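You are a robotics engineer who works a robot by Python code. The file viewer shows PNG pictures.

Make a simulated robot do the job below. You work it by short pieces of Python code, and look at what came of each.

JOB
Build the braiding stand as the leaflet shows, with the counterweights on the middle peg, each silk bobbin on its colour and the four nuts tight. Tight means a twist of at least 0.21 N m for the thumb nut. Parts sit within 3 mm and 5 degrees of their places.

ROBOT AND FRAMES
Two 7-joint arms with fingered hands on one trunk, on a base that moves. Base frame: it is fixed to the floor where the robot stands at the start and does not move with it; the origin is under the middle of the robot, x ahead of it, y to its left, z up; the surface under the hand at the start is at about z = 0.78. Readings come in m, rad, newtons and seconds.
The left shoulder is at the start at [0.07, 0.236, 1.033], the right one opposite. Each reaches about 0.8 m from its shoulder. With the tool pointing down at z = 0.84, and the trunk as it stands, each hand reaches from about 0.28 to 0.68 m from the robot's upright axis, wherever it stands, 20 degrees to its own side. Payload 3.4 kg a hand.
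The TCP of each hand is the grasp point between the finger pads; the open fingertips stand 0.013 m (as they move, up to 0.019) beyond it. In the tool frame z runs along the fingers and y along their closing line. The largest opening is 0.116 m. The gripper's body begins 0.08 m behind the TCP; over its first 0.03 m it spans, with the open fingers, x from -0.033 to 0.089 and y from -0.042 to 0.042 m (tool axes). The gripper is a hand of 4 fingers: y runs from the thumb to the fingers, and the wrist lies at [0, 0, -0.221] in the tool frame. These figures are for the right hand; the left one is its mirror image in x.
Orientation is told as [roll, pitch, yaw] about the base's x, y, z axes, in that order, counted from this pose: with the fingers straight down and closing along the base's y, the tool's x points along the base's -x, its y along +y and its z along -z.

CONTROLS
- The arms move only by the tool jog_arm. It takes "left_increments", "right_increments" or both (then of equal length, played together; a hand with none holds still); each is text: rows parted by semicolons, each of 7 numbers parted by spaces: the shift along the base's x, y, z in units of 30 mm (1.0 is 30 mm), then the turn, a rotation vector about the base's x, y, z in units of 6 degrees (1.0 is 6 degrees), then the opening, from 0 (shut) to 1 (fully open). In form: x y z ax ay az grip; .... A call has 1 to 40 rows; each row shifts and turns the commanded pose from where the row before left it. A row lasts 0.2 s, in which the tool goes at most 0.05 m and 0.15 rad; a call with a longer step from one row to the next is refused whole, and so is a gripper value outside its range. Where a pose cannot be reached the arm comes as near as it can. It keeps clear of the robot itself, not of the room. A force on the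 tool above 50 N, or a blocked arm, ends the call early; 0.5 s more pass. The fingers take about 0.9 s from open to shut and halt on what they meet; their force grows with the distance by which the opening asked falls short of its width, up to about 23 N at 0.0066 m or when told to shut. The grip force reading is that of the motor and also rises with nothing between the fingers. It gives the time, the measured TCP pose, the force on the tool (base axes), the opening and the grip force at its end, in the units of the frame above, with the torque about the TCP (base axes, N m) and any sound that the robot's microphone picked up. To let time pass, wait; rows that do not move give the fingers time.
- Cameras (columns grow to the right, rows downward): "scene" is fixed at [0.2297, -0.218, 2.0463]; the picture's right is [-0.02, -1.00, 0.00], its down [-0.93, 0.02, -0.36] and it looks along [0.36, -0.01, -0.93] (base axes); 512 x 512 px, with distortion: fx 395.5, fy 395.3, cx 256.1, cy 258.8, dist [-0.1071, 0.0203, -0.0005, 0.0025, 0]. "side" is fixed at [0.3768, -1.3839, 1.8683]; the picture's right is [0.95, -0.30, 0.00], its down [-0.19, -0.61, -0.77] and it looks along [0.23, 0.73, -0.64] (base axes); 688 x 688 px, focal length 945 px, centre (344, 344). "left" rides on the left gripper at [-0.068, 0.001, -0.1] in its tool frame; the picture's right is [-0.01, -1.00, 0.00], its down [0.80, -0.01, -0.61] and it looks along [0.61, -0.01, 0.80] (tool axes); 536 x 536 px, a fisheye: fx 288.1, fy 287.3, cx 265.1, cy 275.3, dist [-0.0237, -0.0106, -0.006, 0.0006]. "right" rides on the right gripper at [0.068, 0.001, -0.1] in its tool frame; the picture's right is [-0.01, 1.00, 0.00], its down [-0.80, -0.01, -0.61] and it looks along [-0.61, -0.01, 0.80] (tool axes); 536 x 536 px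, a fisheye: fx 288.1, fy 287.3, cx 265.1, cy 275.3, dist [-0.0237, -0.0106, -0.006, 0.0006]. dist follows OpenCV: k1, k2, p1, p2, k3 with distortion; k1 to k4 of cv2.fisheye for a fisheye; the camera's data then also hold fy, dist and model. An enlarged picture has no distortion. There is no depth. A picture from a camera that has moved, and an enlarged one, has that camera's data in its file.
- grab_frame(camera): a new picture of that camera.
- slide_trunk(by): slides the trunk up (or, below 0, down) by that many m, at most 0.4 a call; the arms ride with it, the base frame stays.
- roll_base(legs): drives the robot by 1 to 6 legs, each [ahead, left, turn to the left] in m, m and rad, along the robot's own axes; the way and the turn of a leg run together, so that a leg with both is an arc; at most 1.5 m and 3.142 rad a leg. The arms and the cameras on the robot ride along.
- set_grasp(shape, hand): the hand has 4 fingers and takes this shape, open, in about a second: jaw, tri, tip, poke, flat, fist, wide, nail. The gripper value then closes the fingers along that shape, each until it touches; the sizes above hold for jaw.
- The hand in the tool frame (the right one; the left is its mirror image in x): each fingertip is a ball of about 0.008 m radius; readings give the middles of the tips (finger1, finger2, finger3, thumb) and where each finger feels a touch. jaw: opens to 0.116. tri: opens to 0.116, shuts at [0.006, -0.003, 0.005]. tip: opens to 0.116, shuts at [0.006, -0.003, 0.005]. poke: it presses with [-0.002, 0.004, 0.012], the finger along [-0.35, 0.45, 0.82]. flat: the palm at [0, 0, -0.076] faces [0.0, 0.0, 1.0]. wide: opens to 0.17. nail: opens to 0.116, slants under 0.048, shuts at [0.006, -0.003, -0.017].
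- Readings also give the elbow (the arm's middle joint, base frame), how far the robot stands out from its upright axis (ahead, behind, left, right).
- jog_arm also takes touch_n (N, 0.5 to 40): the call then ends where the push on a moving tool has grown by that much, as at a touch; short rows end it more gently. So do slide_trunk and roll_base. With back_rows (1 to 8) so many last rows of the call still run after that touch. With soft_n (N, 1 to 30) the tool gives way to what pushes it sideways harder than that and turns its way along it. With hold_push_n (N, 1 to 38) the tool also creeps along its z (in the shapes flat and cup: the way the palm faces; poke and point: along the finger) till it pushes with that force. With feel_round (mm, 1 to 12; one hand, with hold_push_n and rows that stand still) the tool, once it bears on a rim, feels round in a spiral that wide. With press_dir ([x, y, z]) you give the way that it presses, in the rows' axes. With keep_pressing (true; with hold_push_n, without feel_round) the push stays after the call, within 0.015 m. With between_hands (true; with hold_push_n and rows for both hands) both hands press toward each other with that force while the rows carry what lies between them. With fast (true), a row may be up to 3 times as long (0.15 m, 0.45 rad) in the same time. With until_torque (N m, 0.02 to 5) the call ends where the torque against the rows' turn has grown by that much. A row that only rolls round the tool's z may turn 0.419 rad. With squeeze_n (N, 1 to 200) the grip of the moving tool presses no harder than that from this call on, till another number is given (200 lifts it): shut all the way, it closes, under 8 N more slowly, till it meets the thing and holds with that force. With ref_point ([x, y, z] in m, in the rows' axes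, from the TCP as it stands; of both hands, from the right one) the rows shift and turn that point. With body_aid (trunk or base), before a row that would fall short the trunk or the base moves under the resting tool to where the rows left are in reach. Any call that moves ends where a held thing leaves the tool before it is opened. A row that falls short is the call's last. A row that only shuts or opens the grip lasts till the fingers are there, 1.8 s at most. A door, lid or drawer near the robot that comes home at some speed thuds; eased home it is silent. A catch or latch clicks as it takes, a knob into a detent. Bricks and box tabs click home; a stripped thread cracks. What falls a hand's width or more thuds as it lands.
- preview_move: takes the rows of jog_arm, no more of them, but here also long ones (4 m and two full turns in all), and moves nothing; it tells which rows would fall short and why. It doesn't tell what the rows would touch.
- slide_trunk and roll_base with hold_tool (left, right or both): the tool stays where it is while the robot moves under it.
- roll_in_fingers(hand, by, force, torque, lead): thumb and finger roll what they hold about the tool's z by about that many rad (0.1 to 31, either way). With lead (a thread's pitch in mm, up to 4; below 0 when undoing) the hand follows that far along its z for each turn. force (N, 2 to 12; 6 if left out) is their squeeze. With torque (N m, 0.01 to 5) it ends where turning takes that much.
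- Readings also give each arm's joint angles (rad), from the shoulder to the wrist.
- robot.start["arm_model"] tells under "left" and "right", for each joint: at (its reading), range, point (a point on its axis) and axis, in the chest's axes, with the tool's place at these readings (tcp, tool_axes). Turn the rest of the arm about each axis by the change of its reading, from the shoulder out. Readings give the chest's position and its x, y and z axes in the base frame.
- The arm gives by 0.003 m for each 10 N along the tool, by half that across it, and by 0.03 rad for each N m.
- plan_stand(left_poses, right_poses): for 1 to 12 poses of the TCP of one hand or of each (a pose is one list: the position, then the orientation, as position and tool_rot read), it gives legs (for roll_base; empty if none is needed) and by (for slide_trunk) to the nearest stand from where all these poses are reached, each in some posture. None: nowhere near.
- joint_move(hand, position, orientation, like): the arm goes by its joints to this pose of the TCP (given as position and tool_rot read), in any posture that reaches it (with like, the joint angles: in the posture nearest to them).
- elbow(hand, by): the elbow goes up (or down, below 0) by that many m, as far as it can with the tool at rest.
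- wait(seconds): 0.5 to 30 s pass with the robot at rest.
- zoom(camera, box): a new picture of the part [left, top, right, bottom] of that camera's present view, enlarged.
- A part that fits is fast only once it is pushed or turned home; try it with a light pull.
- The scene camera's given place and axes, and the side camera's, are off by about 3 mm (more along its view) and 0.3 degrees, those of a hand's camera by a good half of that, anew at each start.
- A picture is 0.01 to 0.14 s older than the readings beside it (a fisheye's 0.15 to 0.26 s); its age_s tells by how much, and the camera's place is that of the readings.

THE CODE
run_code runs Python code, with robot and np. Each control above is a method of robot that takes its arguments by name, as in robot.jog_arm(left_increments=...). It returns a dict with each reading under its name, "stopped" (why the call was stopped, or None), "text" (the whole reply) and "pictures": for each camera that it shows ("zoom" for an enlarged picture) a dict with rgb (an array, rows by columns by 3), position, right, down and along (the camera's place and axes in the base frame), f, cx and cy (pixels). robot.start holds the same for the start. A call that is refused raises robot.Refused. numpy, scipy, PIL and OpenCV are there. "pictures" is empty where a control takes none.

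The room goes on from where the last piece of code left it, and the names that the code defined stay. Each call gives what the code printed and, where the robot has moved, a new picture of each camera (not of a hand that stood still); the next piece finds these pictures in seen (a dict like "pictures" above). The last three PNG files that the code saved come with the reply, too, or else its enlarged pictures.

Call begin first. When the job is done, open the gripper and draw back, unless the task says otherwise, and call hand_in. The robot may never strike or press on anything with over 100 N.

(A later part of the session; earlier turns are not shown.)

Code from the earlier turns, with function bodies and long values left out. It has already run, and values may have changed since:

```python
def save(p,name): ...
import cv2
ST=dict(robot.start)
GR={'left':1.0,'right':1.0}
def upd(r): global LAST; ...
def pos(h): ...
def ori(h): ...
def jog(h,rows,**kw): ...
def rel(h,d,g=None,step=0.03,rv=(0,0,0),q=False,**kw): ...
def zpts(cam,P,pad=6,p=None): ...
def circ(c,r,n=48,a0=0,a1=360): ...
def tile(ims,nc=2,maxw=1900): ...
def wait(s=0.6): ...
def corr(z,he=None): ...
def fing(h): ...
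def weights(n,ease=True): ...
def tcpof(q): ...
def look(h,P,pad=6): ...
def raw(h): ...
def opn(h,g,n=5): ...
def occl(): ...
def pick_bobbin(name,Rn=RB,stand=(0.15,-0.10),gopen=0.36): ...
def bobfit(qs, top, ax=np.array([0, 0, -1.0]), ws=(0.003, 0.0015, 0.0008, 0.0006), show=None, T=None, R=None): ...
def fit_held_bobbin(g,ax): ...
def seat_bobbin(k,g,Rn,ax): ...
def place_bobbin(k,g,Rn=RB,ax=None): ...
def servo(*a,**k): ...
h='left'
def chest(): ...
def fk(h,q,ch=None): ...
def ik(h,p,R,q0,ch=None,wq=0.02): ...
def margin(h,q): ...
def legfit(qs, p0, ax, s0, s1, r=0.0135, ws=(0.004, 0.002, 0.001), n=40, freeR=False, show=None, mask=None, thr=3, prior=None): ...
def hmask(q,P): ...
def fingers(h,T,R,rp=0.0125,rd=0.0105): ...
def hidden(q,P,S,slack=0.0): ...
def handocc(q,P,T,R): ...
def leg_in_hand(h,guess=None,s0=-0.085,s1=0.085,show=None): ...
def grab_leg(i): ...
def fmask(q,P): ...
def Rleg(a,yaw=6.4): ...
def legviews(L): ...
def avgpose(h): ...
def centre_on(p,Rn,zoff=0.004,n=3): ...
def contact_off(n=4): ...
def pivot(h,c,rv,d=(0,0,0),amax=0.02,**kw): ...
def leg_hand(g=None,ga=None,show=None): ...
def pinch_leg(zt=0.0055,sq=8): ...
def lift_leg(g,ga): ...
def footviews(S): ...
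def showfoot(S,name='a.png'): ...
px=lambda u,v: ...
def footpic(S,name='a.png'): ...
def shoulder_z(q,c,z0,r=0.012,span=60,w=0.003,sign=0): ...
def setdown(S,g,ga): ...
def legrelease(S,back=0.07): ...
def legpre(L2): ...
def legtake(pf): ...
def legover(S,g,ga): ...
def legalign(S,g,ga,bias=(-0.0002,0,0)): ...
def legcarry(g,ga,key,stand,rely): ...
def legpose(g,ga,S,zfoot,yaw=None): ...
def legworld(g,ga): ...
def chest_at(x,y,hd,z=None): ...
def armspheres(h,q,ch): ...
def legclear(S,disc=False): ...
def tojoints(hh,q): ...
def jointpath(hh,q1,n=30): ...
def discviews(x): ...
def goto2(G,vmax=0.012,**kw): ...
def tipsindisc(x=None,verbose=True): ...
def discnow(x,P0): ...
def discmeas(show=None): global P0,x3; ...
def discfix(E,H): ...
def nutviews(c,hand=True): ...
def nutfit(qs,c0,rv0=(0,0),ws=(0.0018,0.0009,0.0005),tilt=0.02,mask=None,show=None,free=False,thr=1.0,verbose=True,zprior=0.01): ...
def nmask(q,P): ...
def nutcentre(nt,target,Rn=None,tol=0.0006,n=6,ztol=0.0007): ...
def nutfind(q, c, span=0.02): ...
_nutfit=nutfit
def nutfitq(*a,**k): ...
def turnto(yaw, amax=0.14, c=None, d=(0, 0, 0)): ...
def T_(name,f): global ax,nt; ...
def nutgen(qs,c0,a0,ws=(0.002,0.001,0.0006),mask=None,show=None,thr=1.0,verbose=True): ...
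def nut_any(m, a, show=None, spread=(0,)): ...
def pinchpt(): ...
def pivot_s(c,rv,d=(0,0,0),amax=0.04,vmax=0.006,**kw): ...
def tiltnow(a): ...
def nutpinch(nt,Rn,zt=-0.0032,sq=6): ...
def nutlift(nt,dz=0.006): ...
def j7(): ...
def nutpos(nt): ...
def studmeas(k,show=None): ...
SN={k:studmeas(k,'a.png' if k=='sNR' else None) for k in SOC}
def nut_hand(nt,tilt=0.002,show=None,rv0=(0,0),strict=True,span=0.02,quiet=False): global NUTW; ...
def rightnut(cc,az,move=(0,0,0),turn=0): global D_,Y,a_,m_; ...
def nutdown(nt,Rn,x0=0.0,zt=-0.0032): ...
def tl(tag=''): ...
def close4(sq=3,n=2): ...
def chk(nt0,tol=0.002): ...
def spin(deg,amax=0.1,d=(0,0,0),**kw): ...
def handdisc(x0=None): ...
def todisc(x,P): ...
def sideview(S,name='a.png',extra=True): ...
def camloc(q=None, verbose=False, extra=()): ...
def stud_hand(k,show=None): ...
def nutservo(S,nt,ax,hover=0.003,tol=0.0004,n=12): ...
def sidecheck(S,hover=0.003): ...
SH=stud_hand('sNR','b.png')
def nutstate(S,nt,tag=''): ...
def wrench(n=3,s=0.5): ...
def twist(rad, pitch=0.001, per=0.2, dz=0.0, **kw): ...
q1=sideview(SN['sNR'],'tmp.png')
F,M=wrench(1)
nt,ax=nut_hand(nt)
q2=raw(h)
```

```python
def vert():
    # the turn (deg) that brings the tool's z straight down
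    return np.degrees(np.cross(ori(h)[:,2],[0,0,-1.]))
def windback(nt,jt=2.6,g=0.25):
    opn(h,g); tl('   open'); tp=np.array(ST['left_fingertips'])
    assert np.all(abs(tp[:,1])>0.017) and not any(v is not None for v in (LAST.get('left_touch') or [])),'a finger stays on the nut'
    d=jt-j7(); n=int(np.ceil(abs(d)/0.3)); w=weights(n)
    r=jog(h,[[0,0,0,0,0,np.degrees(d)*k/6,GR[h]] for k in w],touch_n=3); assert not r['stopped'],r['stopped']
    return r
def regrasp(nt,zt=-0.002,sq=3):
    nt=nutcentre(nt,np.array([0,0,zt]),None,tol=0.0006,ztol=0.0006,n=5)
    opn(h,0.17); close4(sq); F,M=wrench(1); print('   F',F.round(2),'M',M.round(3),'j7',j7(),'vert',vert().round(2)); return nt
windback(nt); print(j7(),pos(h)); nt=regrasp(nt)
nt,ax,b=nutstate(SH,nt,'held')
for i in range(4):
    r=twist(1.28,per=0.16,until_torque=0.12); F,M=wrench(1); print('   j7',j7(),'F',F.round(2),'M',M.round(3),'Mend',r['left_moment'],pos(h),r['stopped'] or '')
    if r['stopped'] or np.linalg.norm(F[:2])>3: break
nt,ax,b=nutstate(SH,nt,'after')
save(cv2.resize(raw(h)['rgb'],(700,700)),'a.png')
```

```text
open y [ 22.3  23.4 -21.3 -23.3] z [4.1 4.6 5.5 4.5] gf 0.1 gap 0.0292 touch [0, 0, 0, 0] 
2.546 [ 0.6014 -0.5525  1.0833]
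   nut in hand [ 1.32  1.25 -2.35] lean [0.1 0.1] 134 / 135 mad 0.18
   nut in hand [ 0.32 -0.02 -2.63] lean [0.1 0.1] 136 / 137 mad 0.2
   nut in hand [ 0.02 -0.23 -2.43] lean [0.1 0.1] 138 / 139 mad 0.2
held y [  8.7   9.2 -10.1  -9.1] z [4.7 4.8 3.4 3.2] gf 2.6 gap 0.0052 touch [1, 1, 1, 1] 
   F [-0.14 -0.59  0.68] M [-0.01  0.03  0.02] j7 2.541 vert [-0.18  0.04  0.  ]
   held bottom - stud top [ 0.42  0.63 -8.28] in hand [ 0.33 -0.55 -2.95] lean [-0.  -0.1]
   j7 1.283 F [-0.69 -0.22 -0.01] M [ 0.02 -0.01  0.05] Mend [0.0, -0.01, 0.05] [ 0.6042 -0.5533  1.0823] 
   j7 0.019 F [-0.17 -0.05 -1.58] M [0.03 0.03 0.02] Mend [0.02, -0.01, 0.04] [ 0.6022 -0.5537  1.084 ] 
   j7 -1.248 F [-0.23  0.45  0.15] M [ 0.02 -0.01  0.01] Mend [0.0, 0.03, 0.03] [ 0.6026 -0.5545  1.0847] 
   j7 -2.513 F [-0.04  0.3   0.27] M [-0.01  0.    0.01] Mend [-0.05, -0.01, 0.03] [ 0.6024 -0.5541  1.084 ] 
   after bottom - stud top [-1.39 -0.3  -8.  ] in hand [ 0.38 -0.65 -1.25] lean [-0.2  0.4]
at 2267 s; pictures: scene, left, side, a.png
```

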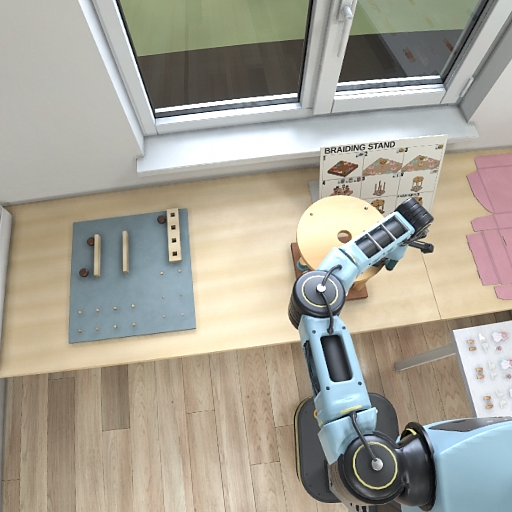

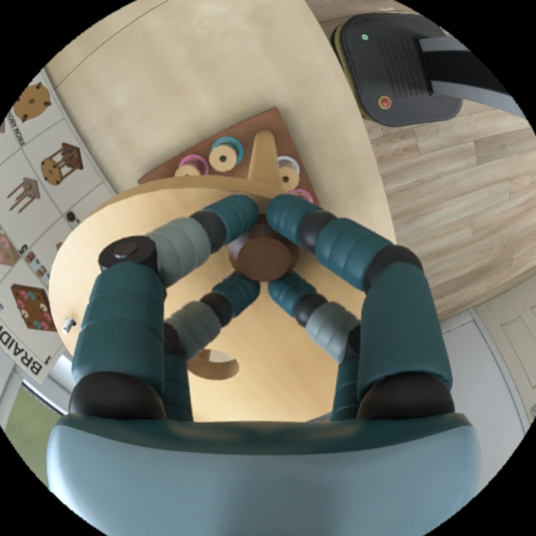

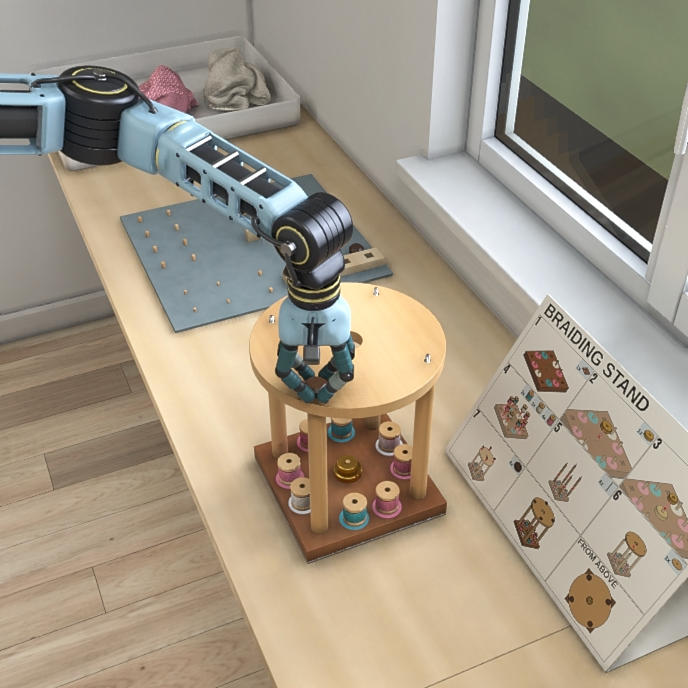

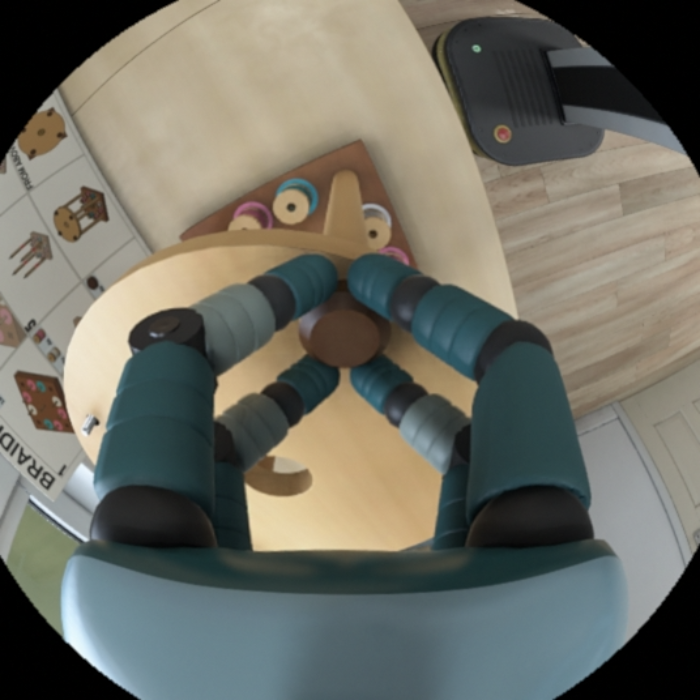

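```python
opn(h,0.25); tl('open'); wait()
for i in range(2):
    nt,ax=nut_hand(nt); print(nutpos(nt)); nutstate(SH,nt,'open')
def sidenut(k,c0=None,show=None):
    c0=np.r_[SN[k][:2],1.084] if c0 is None else c0
    P=np.vstack([circ(np.r_[SN[k][:2],1.083],0.019)[0],circ(np.r_[SN[k][:2],1.066],0.019)[0]]); q=corr(zpts('side',P,pad=1))
    x=_nutfit([q],c0,ws=(0.0018,0.001,0.0005),tilt=0.002,mask=nmask,verbose=False,show=show)
    d=x[:3]-np.r_[SN[k][:2],1.0818]; dn=np.array(q['down']); print('   side: across %.2f, above seat %.2f'%(d@np.array(q['right'])*1e3,(d@dn)/dn[2]*1e3)); return q
q=sidenut('sNR',show='a.png')
```

```text
open y [ 23.4  23.3 -22.8 -22.2] z [4.5 5.1 4.3 5.1] gf 0.1 gap 0.0295 touch [0, 0, 0, 0] 
   nut in hand [-0.08 -0.96 -0.58] lean [-0.3  0.1] 136 / 139 mad 0.21
[ 0.6015 -0.5539  1.0843]
   open bottom - stud top [-1.16 -0.14 -8.72] in hand [-0.05 -0.95 -0.49] lean [-0.   0.2]
   nut in hand [-0.08 -0.95 -0.56] lean [-0.3  0.1] 137 / 139 mad 0.19
[ 0.6015 -0.5539  1.0843]
   open bottom - stud top [-1.26 -0.23 -8.64] in hand [-0.09 -0.96 -0.62] lean [-0.1  0.2]
   side: across -0.55, above seat 2.43
at 2270 s; pictures: scene, left, side, a.png
```

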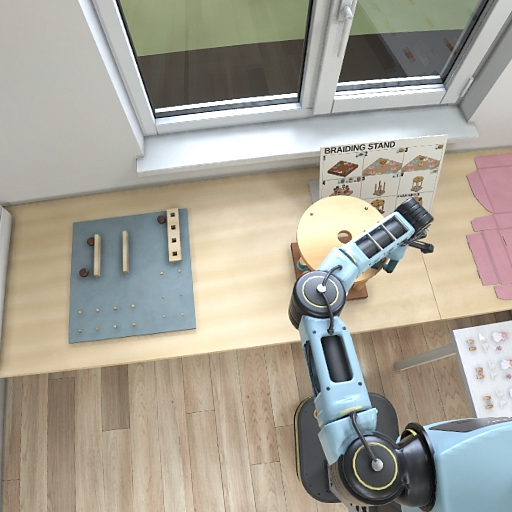

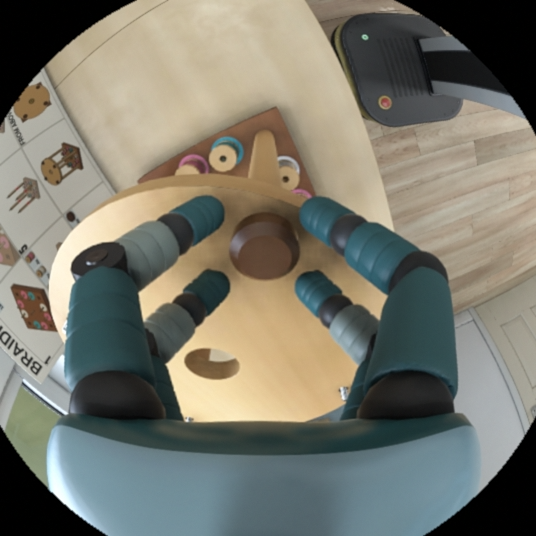

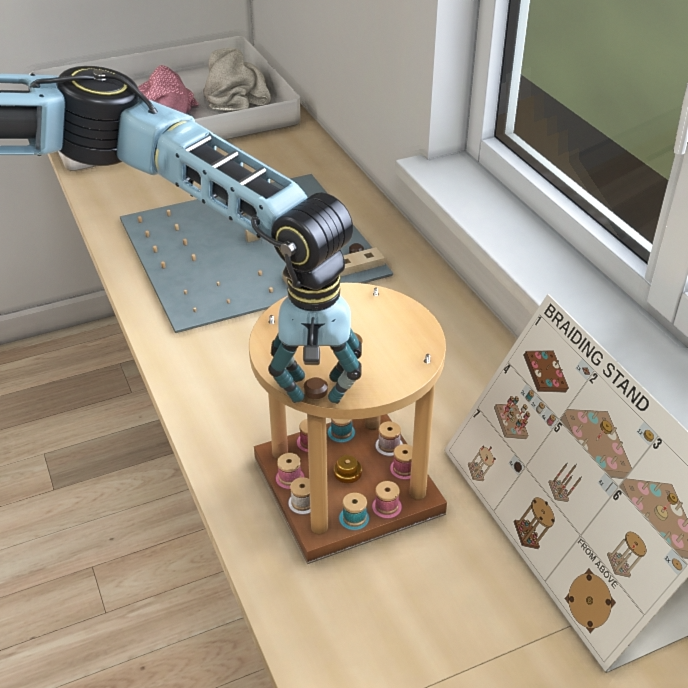

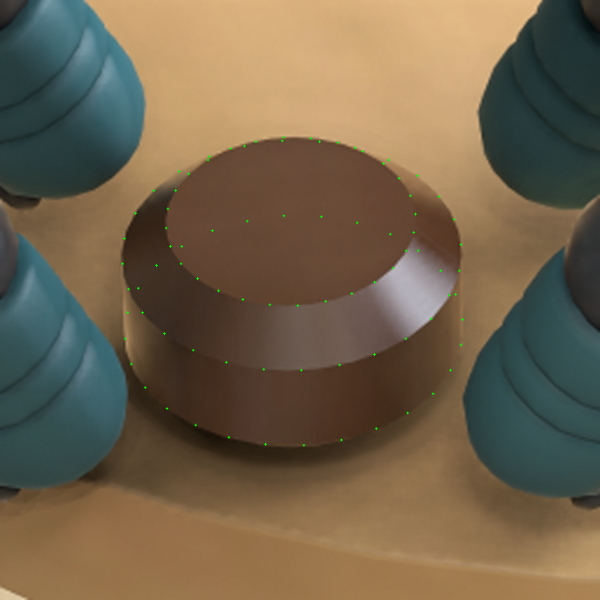

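```python
def stroke(nt,zt=-0.0022,sq=3,jt=2.62,jend=-2.6,per=0.16,ut=0.10,chunk=1.3):
    windback(nt,jt); nt=regrasp(nt,zt,sq); z0=pos(h)[2]; j0=j7(); hit=False
    while j7()>jend+0.1:
        a=min(chunk,j7()-jend); zt_=z0-0.001*(j0-j7())/2/np.pi; dz=float(np.clip(zt_-pos(h)[2],-0.0008,0.0008))*0.7
        r=twist(a,per=per,dz=dz,until_torque=ut); F,M=wrench(1); print('   j7',j7(),'F',F.round(2),'Mz',M[2],r['left_moment'][2],pos(h),r['stopped'] or '')
        if r['stopped'] or M[2]>ut: hit=True; break
        if np.linalg.norm(F[:2])>2.0: rel(h,np.r_[F[:2]/np.linalg.norm(F[:2])*0.0006,0],q=True)
    return nt,hit
for i in range(2):
    nt,hit=stroke(nt)
    if hit: break
    opn(h,0.25); wait(); nt,ax=nut_hand(nt); print('TOP',nutpos(nt)); q=sidenut('sNR')
save(q,'a.png')
```

```text
open y [ 23.4  23.3 -22.8 -22.2] z [4.5 5.1 4.3 5.1] gf 0.0 gap 0.0295 touch [0, 0, 0, 0] 
   nut in hand [-0.87 -0.23 -0.12] lean [0.  0.2] 139 / 139 mad 0.23
   nut in hand [ 0.02 -0.96 -2.08] lean [0.1 0.1] 138 / 139 mad 0.18
   nut in hand [ 0.63 -0.02 -2.74] lean [0.1 0.1] 138 / 138 mad 0.17
   nut in hand [ 0.45 -0.22 -2.22] lean [0.1 0.1] 139 / 139 mad 0.2
held y [ 11.8  10.5  -8.8 -11. ] z [5.4 4.4 3.6 3.8] gf 3.0 gap 0.0059 touch [1, 1, 1, 1] 
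   F [ 0.    0.15 -0.04] M [0.03 0.01 0.02] j7 2.553 vert [-0.3   0.09  0.  ]
   j7 1.274 F [-0.25 -0.43 -0.16] Mz 0.04 0.02 [ 0.6037 -0.5532  1.083 ] 
   j7 -0.007 F [-0.48 -0.58  0.38] Mz 0.03 0.03 [ 0.6034 -0.553   1.0828] 
   j7 -1.295 F [-0.43 -0.35  2.21] Mz 0.01 0.01 [ 0.6024 -0.5528  1.0809] 
   j7 -2.585 F [-0.48  0.3   1.44] Mz 0.02 0.02 [ 0.6024 -0.5527  1.0806] 
   nut in hand [ 0.01 -0.77 -3.52] lean [-0.4  0. ] 134 / 134 mad 0.16
TOP [ 0.6017 -0.5539  1.0836]
   side: across -0.69, above seat 1.77
   open y [ 21.8  22.3 -21.8 -23.4] z [5.2 5.2 4.8 4.8] gf 0.1 gap 0.0289 touch [0, 0, 0, 0] 
   nut in hand [-0.89  0.21 -4.04] lean [0.2 0.1] 138 / 139 mad 0.19
   nut in hand [ 0.81  0.34 -2.18] lean [0.2 0. ] 138 / 139 mad 0.17
   nut in hand [ 0.7  -0.74 -1.94] lean [0.2 0. ] 138 / 138 mad 0.19
   nut in hand [ 0.06  0.74 -1.85] lean [0.2 0.1] 137 / 138 mad 0.17
   nut in hand [ 0.   -0.44 -1.33] lean [0.2 0.1] 139 / 139 mad 0.21
held y [ 8.2  9.7 -8.6 -8.5] z [4.9 5.1 4.9 5.3] gf 3.4 gap 0.0017 touch [1, 1, 1, 1] 
   F [-0.34  0.36  0.15] M [ 0.02 -0.02 -0.04] j7 2.555 vert [-0.04 -0.18 -0.  ]
   j7 1.281 F [-0.45  0.43  0.08] Mz 0.02 0.04 [ 0.6029 -0.5539  1.0817] 
   j7 -0.007 F [-0.02 -0.23  1.45] Mz 0.06 -0.01 [ 0.6027 -0.5539  1.0824] 
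   j7 -1.286 F [-0.15 -0.38  1.27] Mz -0.03 0.02 [ 0.6026 -0.5536  1.0821] 
   j7 -2.592 F [-0.81 -0.34  3.46] Mz 0.01 0.03 [ 0.6036 -0.5537  1.0813] 
   nut in hand [-0.24 -1.42 -2.57] lean [-0.1 -0.2] 133 / 137 mad 0.22
TOP [ 0.6021 -0.553   1.0828]
   side: across -0.17, above seat 0.85
at 2330 s; pictures: scene, left, side, a.png
```

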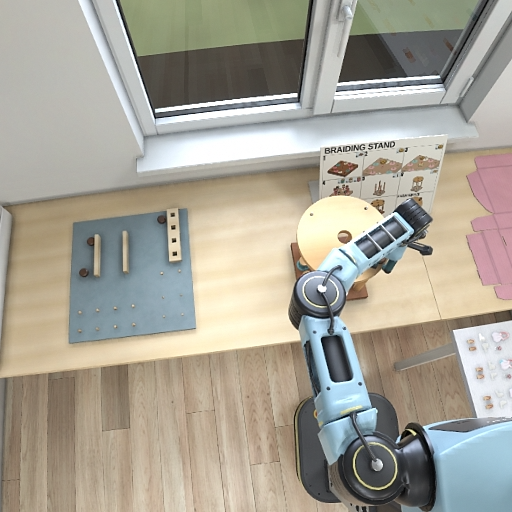

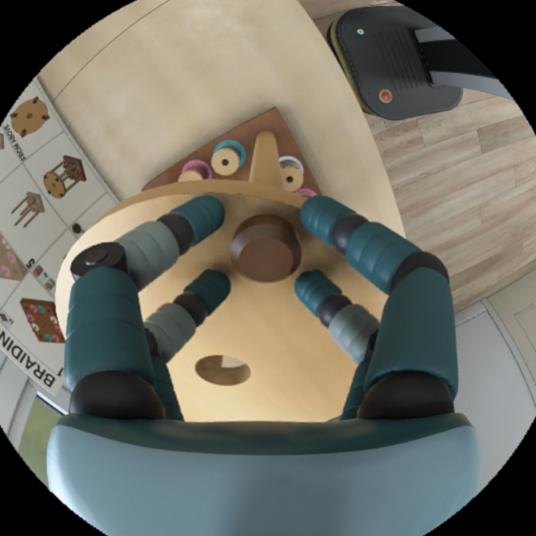

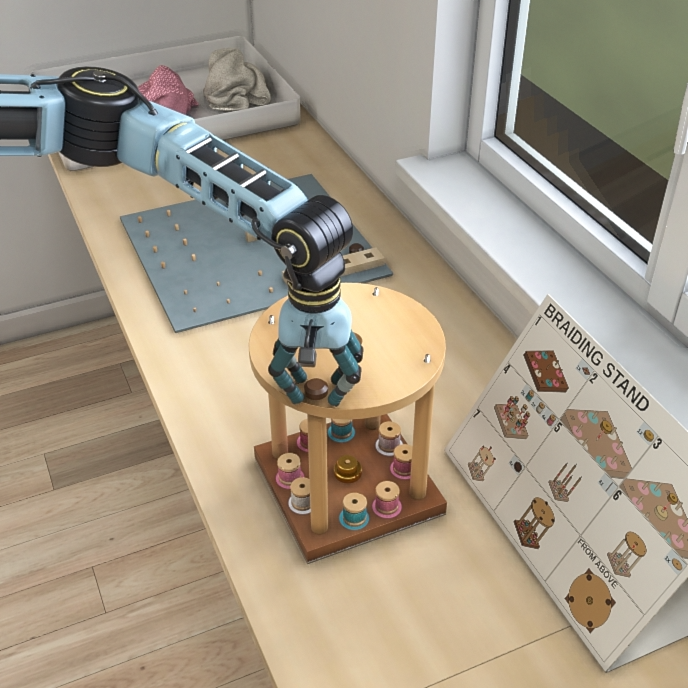

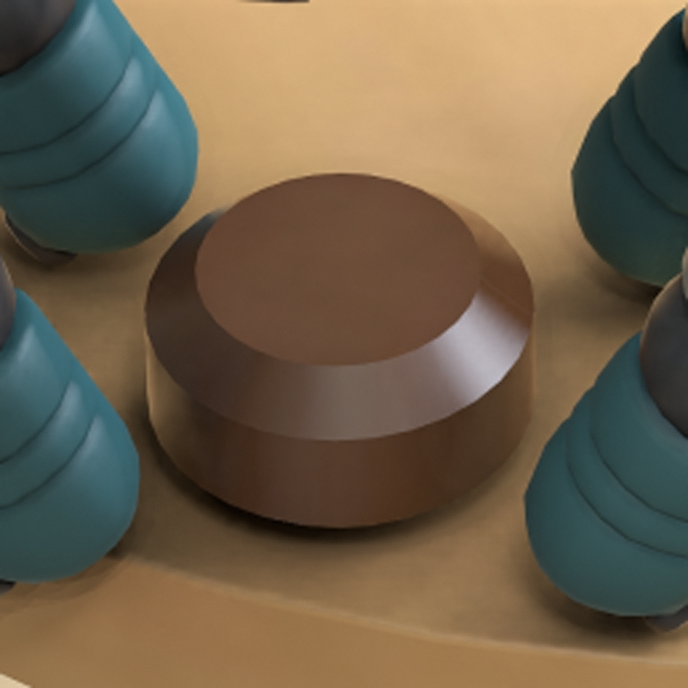

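```python
def stroke(nt,zt=-0.0022,sq=3,jt=2.62,jend=-2.6,per=0.16,ut=0.10,chunk=1.3,zmin=1.0812):
    windback(nt,jt); nt=regrasp(nt,zt,sq); z0=pos(h)[2]; j0=j7(); hit=False; F=np.zeros(3)
    while j7()>jend+0.1:
        a=min(chunk,j7()-jend); zt_=max(z0-0.001*(j0-j7())/2/np.pi,zmin); dz=float(np.clip(zt_-pos(h)[2],-0.0008,0.0008))*0.5
        if F[2]>1.2: dz=0.0004
        r=twist(a,per=per,dz=dz,until_torque=ut); F,M=wrench(1); print('   j7',j7(),'F',F.round(2),'Mz',M[2],r['left_moment'][2],pos(h),r['stopped'] or '')
        if r['stopped'] or M[2]>ut: hit=True; break
        if np.linalg.norm(F[:2])>2.0: rel(h,np.r_[F[:2]/np.linalg.norm(F[:2])*0.0006,0],q=True)
    return nt,hit
rel(h,[0,0,0.001],q=True)
nt,hit=stroke(nt,zt=-0.0015,per=0.08,chunk=0.87,ut=0.09)
print(hit, wrench(3)); tl('end')
save(cv2.resize(raw(h)['rgb'],(700,700)),'a.png')
```

```text
open y [ 22.9  23.8 -22.2 -23.1] z [4.1 5.8 5.4 4.5] gf 0.0 gap 0.0296 touch [0, 0, 0, 0] 
   nut in hand [-0.21 -0.43 -1.73] lean [0.1 0. ] 139 / 139 mad 0.17
held y [10.2  8.9 -9.5 -9.5] z [4.8 5.  4.2 5. ] gf 2.9 gap 0.0023 touch [1, 1, 1, 1] 
   F [-0.54  0.31 -0.21] M [-0.01 -0.02  0.  ] j7 2.553 vert [-0.05 -0.06 -0.  ]
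   j7 1.71 F [-0.5  -0.21 -0.19] Mz 0.01 0.05 [ 0.602  -0.5538  1.0816] 
   j7 0.848 F [-0.18 -0.78  0.35] Mz 0.02 0.04 [ 0.6039 -0.5531  1.0811] 
   j7 -0.019 F [-0.55 -0.16 -0.22] Mz 0.03 0.02 [ 0.6023 -0.553   1.0808] 
   j7 -0.876 F [-0.51 -0.43  0.23] Mz 0.02 0.01 [ 0.6031 -0.5537  1.0805] 
   j7 -1.735 F [-0.92 -0.36 -0.38] Mz 0.07 0.09 [ 0.6033 -0.5538  1.0805] 
   j7 -2.592 F [-0.2   0.4   0.03] Mz 0.07 0.15 [ 0.6022 -0.5533  1.0794] 
False (array([-0.5667,  0.2633,  0.21  ]), array([0.0333, 0.0267, 0.1267]))
end y [10.5  6.  -9.5 -7.4] z [5.  3.1 4.2 3.8] gf 2.5 gap 0.0013 touch [1, 1, 1, 1]
at 2363 s; pictures: scene, left, side, a.png
```

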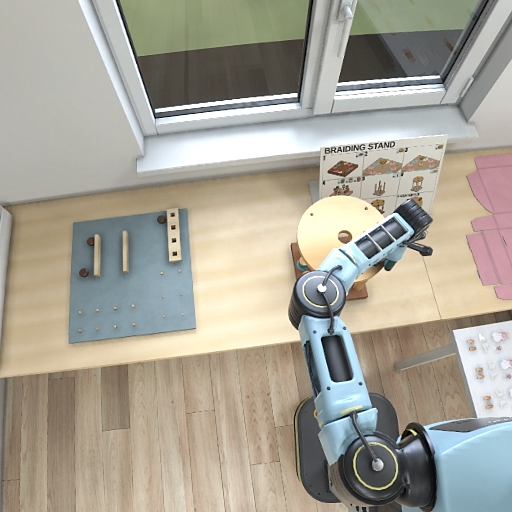

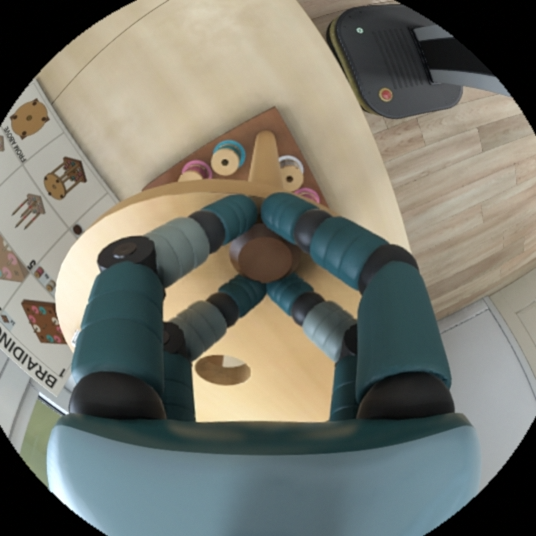

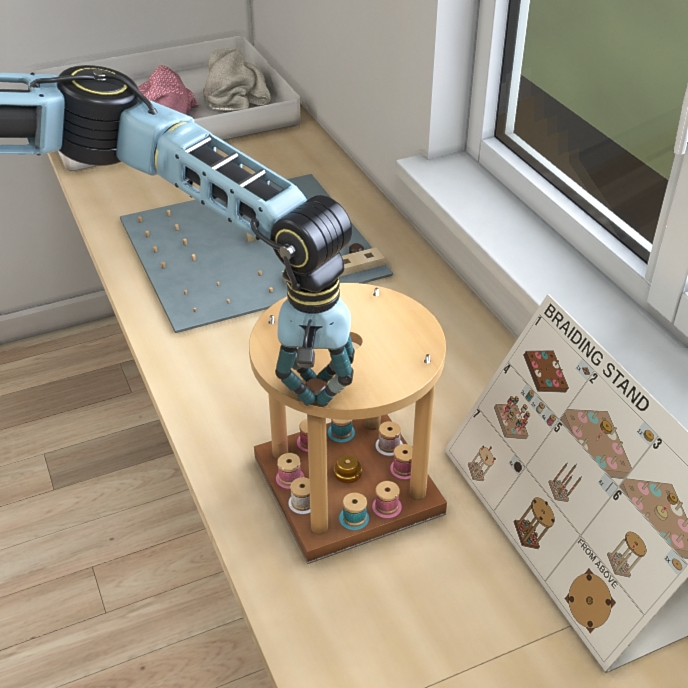

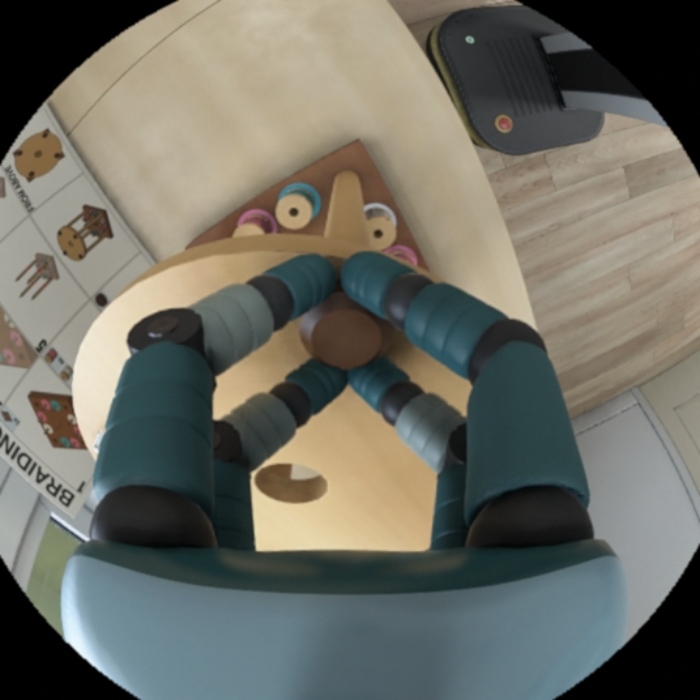

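```python
opn(h,0.25); tl('open'); rel(h,[0,0,0.0015],q=True); wait(); nt,ax=nut_hand(nt); print('TOP',nutpos(nt)); q=sidenut('sNR'); save(q,'a.png')
print(wrench(6))
windback(nt,2.0); print(wrench(6))
```

```text
open y [ 22.6  21.9 -22.7 -23.3] z [4.7 4.3 5.2 4.7] gf 0.0 gap 0.0296 touch [0, 0, 0, 0] 
   nut in hand [-0.25 -1.41 -0.11] lean [-0.2 -0.4] 131 / 138 mad 0.22
TOP [ 0.6019 -0.5525  1.0818]
   side: across -0.62, above seat 0.10
(array([-0.0183, -0.18  , -0.04  ]), array([-0.0067, -0.005 , -0.015 ]))
   open y [ 22.6  21.9 -22.7 -23.3] z [4.7 4.3 5.2 4.7] gf 0.1 gap 0.0296 touch [0, 0, 0, 0] 
(array([-0.0933,  0.035 ,  0.0183]), array([-0.0017, -0.    ,  0.0017]))
at 2378 s; pictures: scene, left, side, a.png
```

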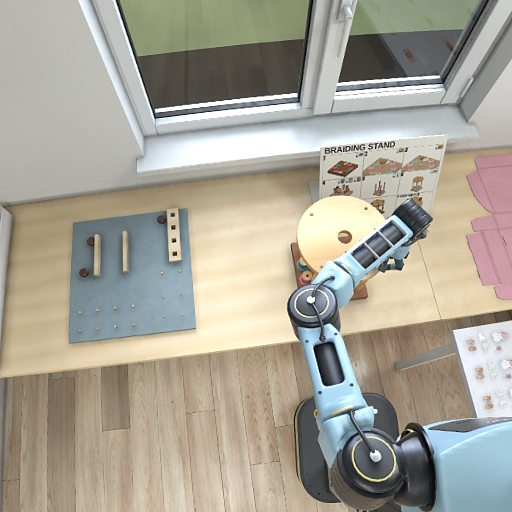

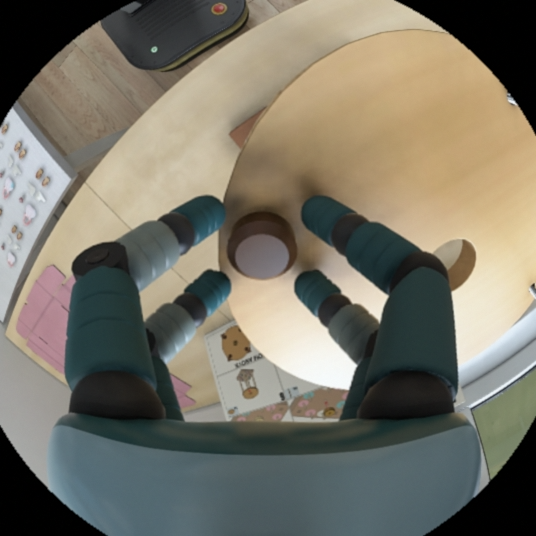

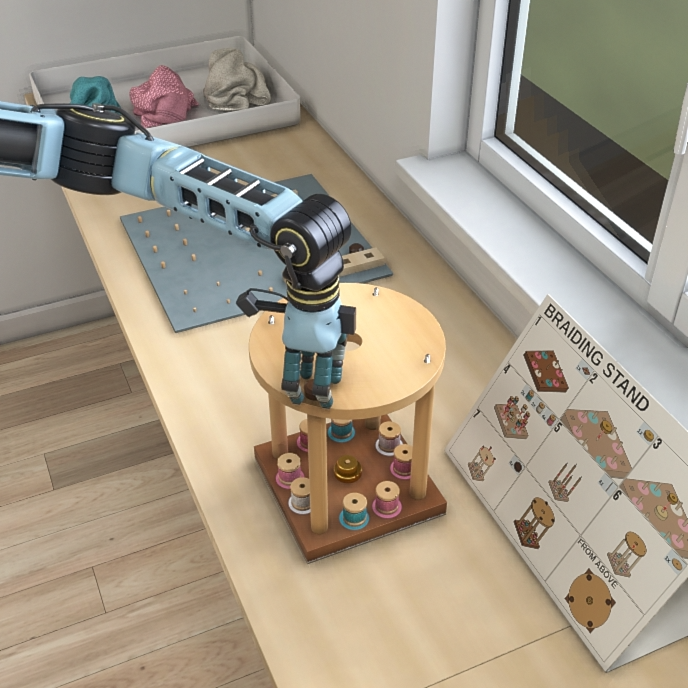

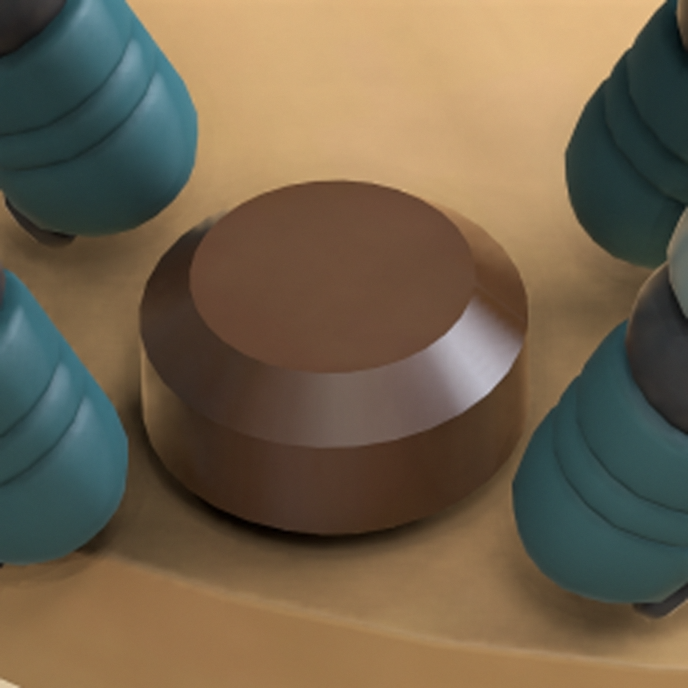

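```python
def tighten(goal=0.29,step=0.12,n=12,jmin=-2.7):
    log=[]
    for i in range(n):
        if j7()<jmin: break
        r=twist(step,pitch=0,per=0.04); F,M=wrench(3); log.append(M[2]); tp=np.array(ST['left_fingertips'])
        print('   j7',j7(),'F',F.round(2),'M',M.round(3),'z',pos(h)[2],'tips y',(tp[:,1]*1e3).round(1),r['stopped'] or '', [l for l in r['text'].split('\n') if 'sound' in l.lower() or 'heard' in l.lower()])
        if M[2]>goal or r['stopped'] or np.linalg.norm(F)>5: break
        if M[2]>goal-0.06: step=min(step,0.06)
    return log
nt=regrasp(nt,zt=-0.0016,sq=6)
log=tighten(n=8)
save(cv2.resize(raw(h)['rgb'],(700,700)),'a.png')
```

```text
nut in hand [-0.42  0.17 -0.38] lean [-0.2  0. ] 134 / 136 mad 0.22
   nut in hand [ 0.18  0.36 -1.71] lean [-0.3 -0. ] 134 / 136 mad 0.24
held y [ 8.8 11.1 -9.2 -6.8] z [4.2 4.1 4.4 4.8] gf 4.4 gap 0.0028 touch [1, 1, 1, 1] 
   F [-0.63 -0.35  0.07] M [-0.01  0.04 -0.04] j7 1.955 vert [0.12 0.2  0.  ]
   j7 1.834 F [-0.6   0.11 -0.35] M [-0.003  0.01   0.04 ] z 1.0809 tips y [ 8.8  8.7 -9.2 -6.8]  []
   j7 1.723 F [-0.31  0.12 -0.93] M [-0.01   0.01   0.103] z 1.0806 tips y [ 8.8  8.  -9.2 -5.6]  []
   j7 1.593 F [-0.67 -0.43 -0.71] M [0.017 0.01  0.11 ] z 1.0807 tips y [ 8.8  8.  -9.2 -5.6]  []
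   j7 1.485 F [-0.53 -0.34 -0.9 ] M [0.003 0.037 0.143] z 1.0807 tips y [ 8.8  7.6 -9.2 -5.6]  []
   j7 1.37 F [-0.44 -0.4  -3.49] M [-0.017 -0.013  0.157] z 1.0817 tips y [ 8.8  7.6 -9.2 -5.6]  []
   j7 1.243 F [-1.03 -0.58 -1.17] M [0.013 0.01  0.16 ] z 1.0811 tips y [10.3  7.4 -9.2 -5.2]  []
   j7 1.136 F [-1.14 -0.95 -1.28] M [0.027 0.    0.173] z 1.0819 tips y [10.3  5.6 -9.2 -3.3]  []
   j7 1.012 F [-0.57 -0.24 -0.89] M [0.06  0.003 0.113] z 1.0811 tips y [10.3  5.6 -9.2 -3.2]  []
at 2406 s; pictures: scene, left, side, a.png
```

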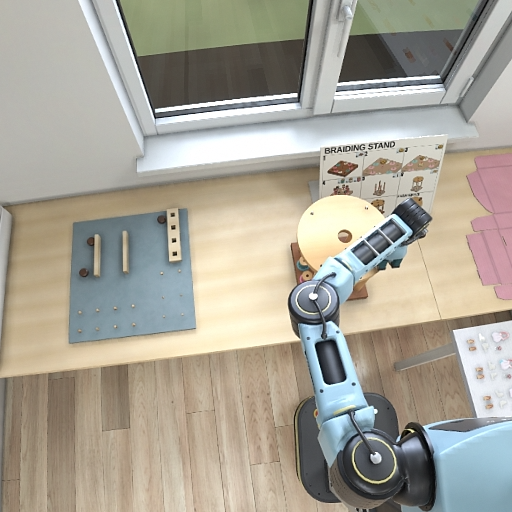

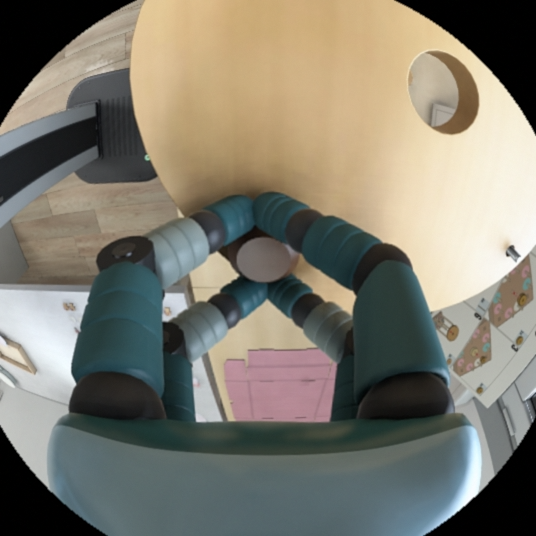

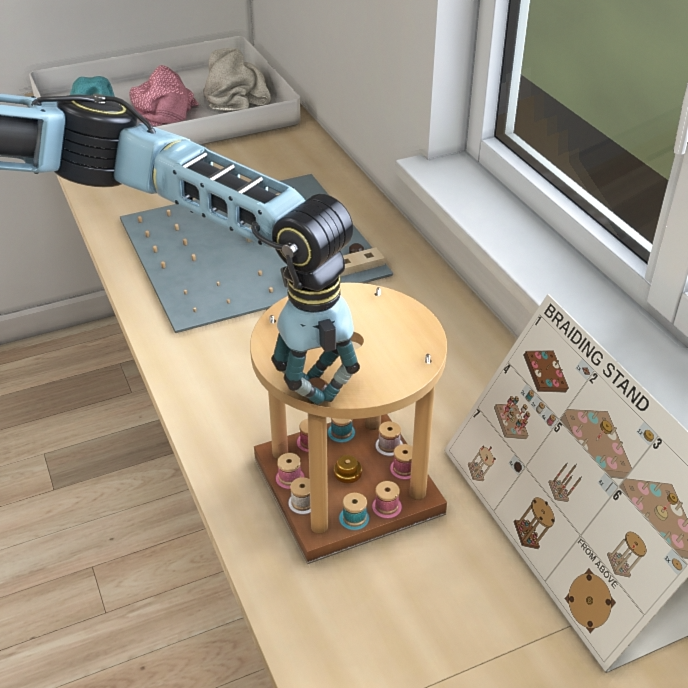

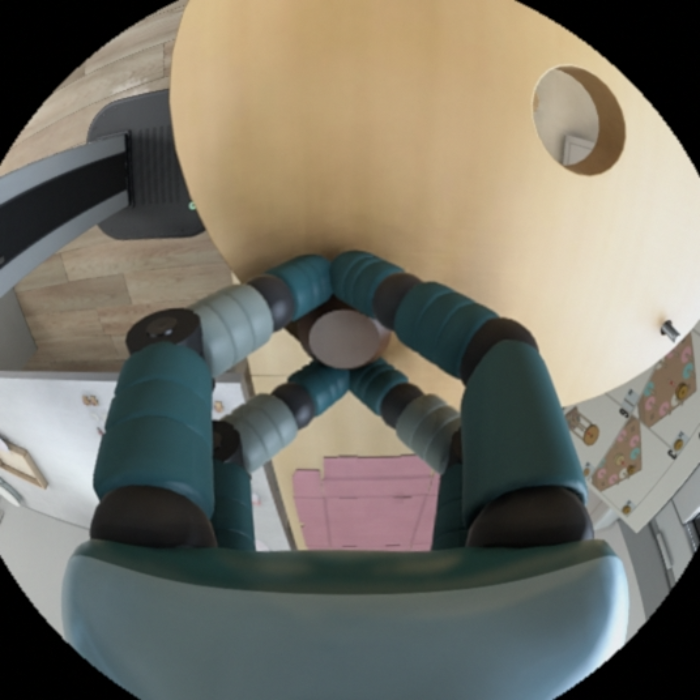

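```python
r=wait(); print(r['text'][:2500])
q=look(h,np.vstack([circ(nutpos(nt),0.03)[0],circ(nutpos(nt)-[0,0,0.015],0.03)[0]])); q1=sideview(SN['sNR'],'a.png')
save(tile([cv2.resize(q['rgb'],(700,700)),cv2.resize(q1['rgb'],(700,700))]),'a.png')
```

```text
time: 2406.3
left_position: [0.6016, -0.5548, 1.0811]
left_tool_rot: [0.006, 0.005, 1.662]
left_contact_force: [-1.3, -0.9, -0.6]
left_mean force: [-0.77, -0.12, -1.12]
left_moment: [0.04, 0.01, 0.12]
left_finger_gap: 0.0008
left_grip_force: 5.8
left_shape: jaw
left_fingertips: [[-0.0186, 0.0103, 0.0038], [0.0189, 0.0056, 0.0025], [0.0188, -0.0092, 0.0044], [-0.0197, -0.0032, 0.0025]]
left_touch: [[-0.0142, 0.0063, 0.0041], [0.0144, 0.0022, 0.0024], [0.0148, -0.0048, 0.0043], [-0.0159, -0.0018, 0.0026]]
left_joint angles: [1.218, 0.264, -1.415, 1.211, -1.902, 1.504, 1.012]
left_elbow: [0.3996, -0.3229, 1.335]
right_position: [0.2339, -1.0892, 1.3478]
right_tool_rot: [0.002, 0.01, -0.003]
right_contact_force: [-0.3, -0.7, -0.5]
right_mean force: [-0.02, 0.04, 0.15]
right_moment: [-0.01, 0.0, 0.0]
right_finger_gap: 0.0455
right_grip_force: 0.0
right_shape: jaw
right_fingertips: [[0.0188, 0.0293, 0.0047], [-0.0188, 0.0307, 0.004], [-0.0187, -0.0317, 0.0041], [0.0185, -0.0312, 0.0045]]
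right_joint angles: [1.435, 2.466, -0.97, 2.264, -1.143, 1.894, 1.482]
right_elbow: [-0.0489, -1.0337, 1.4641]
trunk travel left (down, up): [-0.93, 0.01]
robot x, y, heading: [0.072, -0.6103, 0.013]
stands out: [0.583, 0.263, 0.348, 0.546]
chest position: [0.0762, -0.6123, 1.4209]
chest axes: [[1.0, 0.0073, -0.0019], [-0.0073, 1.0, 0.0013], [0.0019, -0.0013, 1.0]]
at 2406 s; pictures: scene, side, a.png
```

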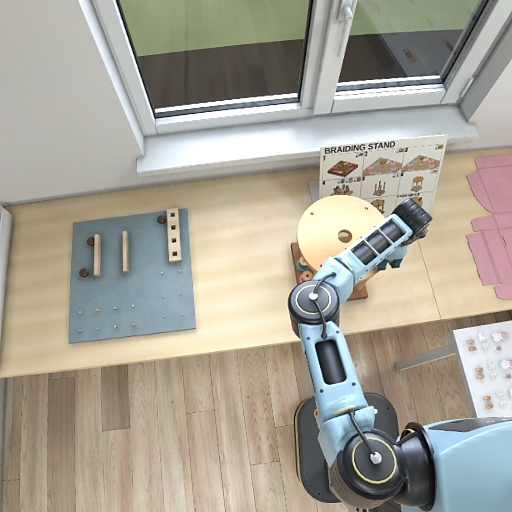

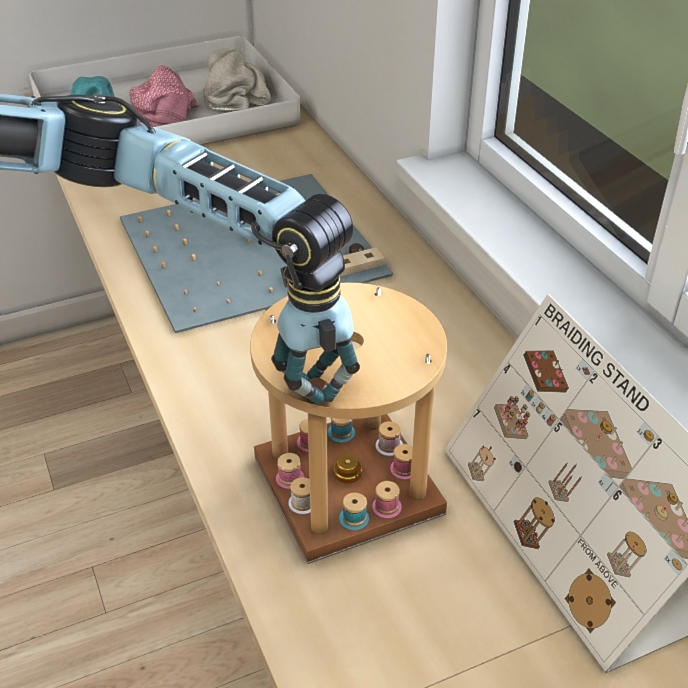

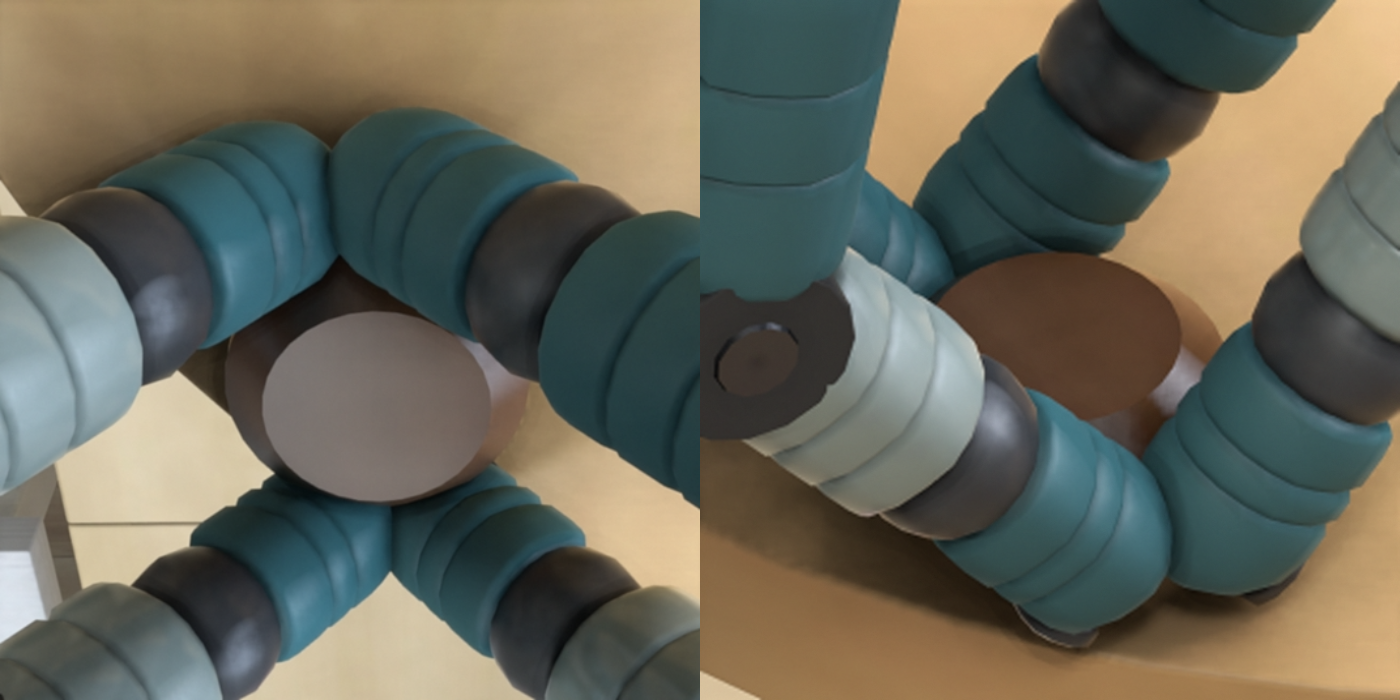

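```python
r=twist(-0.2,pitch=0,per=0.05); F,M=wrench(2); print(F,M); tl('eased')
for sq in (10,16,200):
    jog(h,[[0,0,0,0,0,0,0]]*5,squeeze_n=sq); F,M=wrench(2); print(sq,F.round(2),M.round(3)); tl('   ')
    if np.linalg.norm(F)>4: break
```

```text
[-0.565  0.205  0.025] [ 0.045 -0.015 -0.07 ]
eased y [ 9.3  5.8 -6.8 -4.8] z [4.4 3.6 3.9 3.3] gf 6.2 gap 0.0 touch [1, 1, 1, 1] 
10 [-0.53  0.08  0.1 ] [ 0.01  0.02 -0.04]
    y [ 8.2  5.8 -5.8 -4.2] z [3.5 3.6 4.8 2.8] gf 9.9 gap 0.0001 touch [1, 1, 1, 1] 
16 [-0.43  0.35 -0.32] [ 0.01   0.01  -0.095]
    y [ 7.   3.9 -4.8 -2.9] z [4.2 3.4 3.3 2.9] gf 15.6 gap 0.0001 touch [1, 1, 1, 1] 
200 [-1.25 -0.29  0.08] [ 0.03   0.01  -0.015]
    y [ 7.   1.8 -4.3 -1.7] z [4.2 2.  2.8 1.7] gf 17.6 gap 0.0 touch [1, 0, 1, 0]
at 2415 s; pictures: scene, left, side
```

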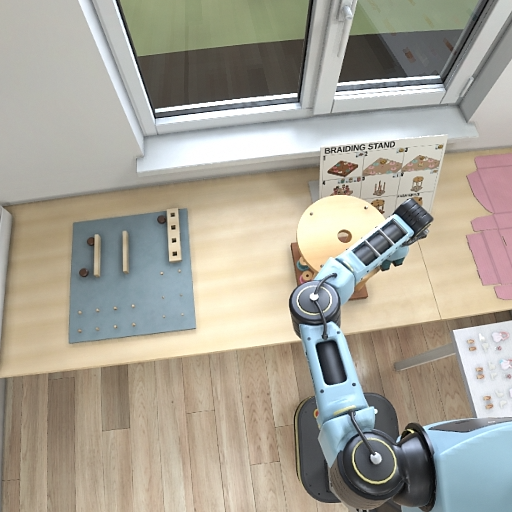

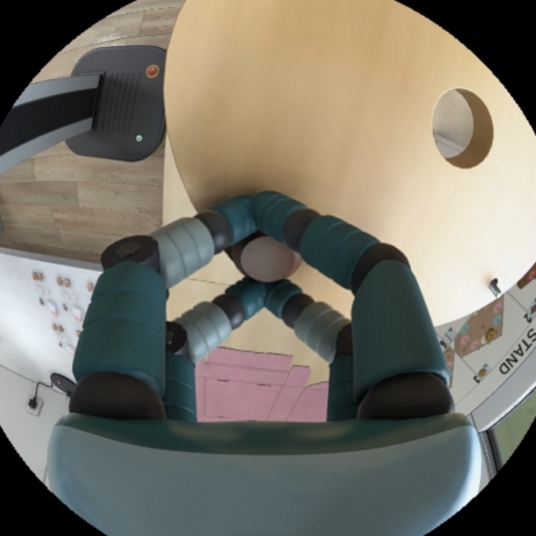

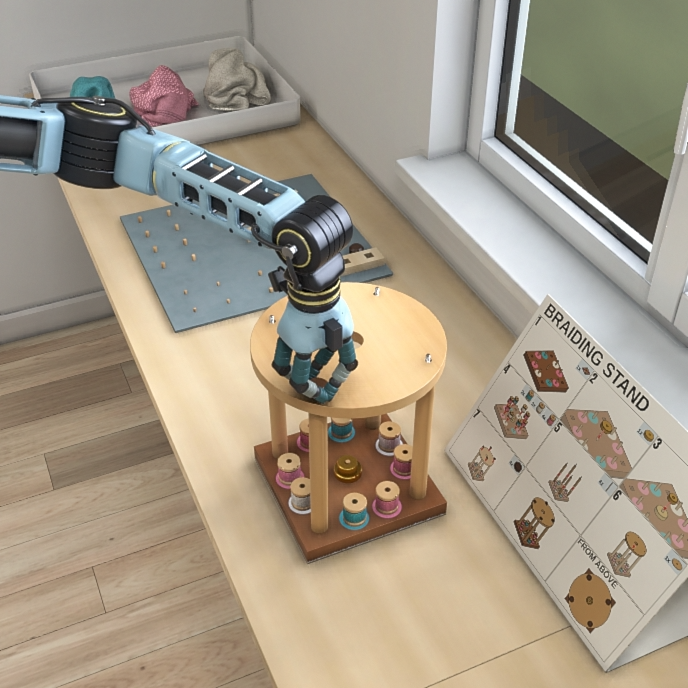

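```python
log=tighten(n=7,step=0.1); fing(h)
save(cv2.resize(raw(h)['rgb'],(700,700)),'a.png')
```

```text
j7 1.11 F [-3.31 -1.51 -1.12] M [-0.04   0.     0.183] z 1.0829 tips y [ 8.4  0.6 -5.7 -0.1]  []
   j7 1.014 F [-2.99 -1.04 -1.4 ] M [-0.013  0.01   0.22 ] z 1.0838 tips y [ 8.4 -0.3 -5.7  1. ]  []
   j7 0.916 F [-1.9  -1.48 -1.27] M [0.01 0.05 0.15] z 1.0836 tips y [ 8.4 -2.6 -7.4  1. ]  []
   j7 0.815 F [-2.24 -0.24  1.59] M [0.08  0.017 0.157] z 1.0839 tips y [ 9.4 -2.6 -6.8  2.2]  []
   j7 0.716 F [-2.29 -1.11  0.29] M [0.08  0.027 0.107] z 1.0833 tips y [ 8.3 -2.6 -6.8  2.5]  []
   j7 0.614 F [-3.13 -1.88  1.72] M [0.023 0.02  0.157] z 1.0836 tips y [ 8.1 -2.6 -6.8  2.5]  []
   j7 0.524 F [-3.72 -0.29  2.1 ] M [-0.017  0.017  0.183] z 1.085 tips y [ 8.1 -2.6 -6.8  4.3]  []
   tips [[-0.0192, 0.0081, 0.0062], [0.0189, -0.0026, 0.0002], [0.0185, -0.0068, 0.0046], [-0.0201, 0.0043, 0.0001]] touch None gap 0.0 gf 22.7
at 2434 s; pictures: scene, left, side, a.png
```

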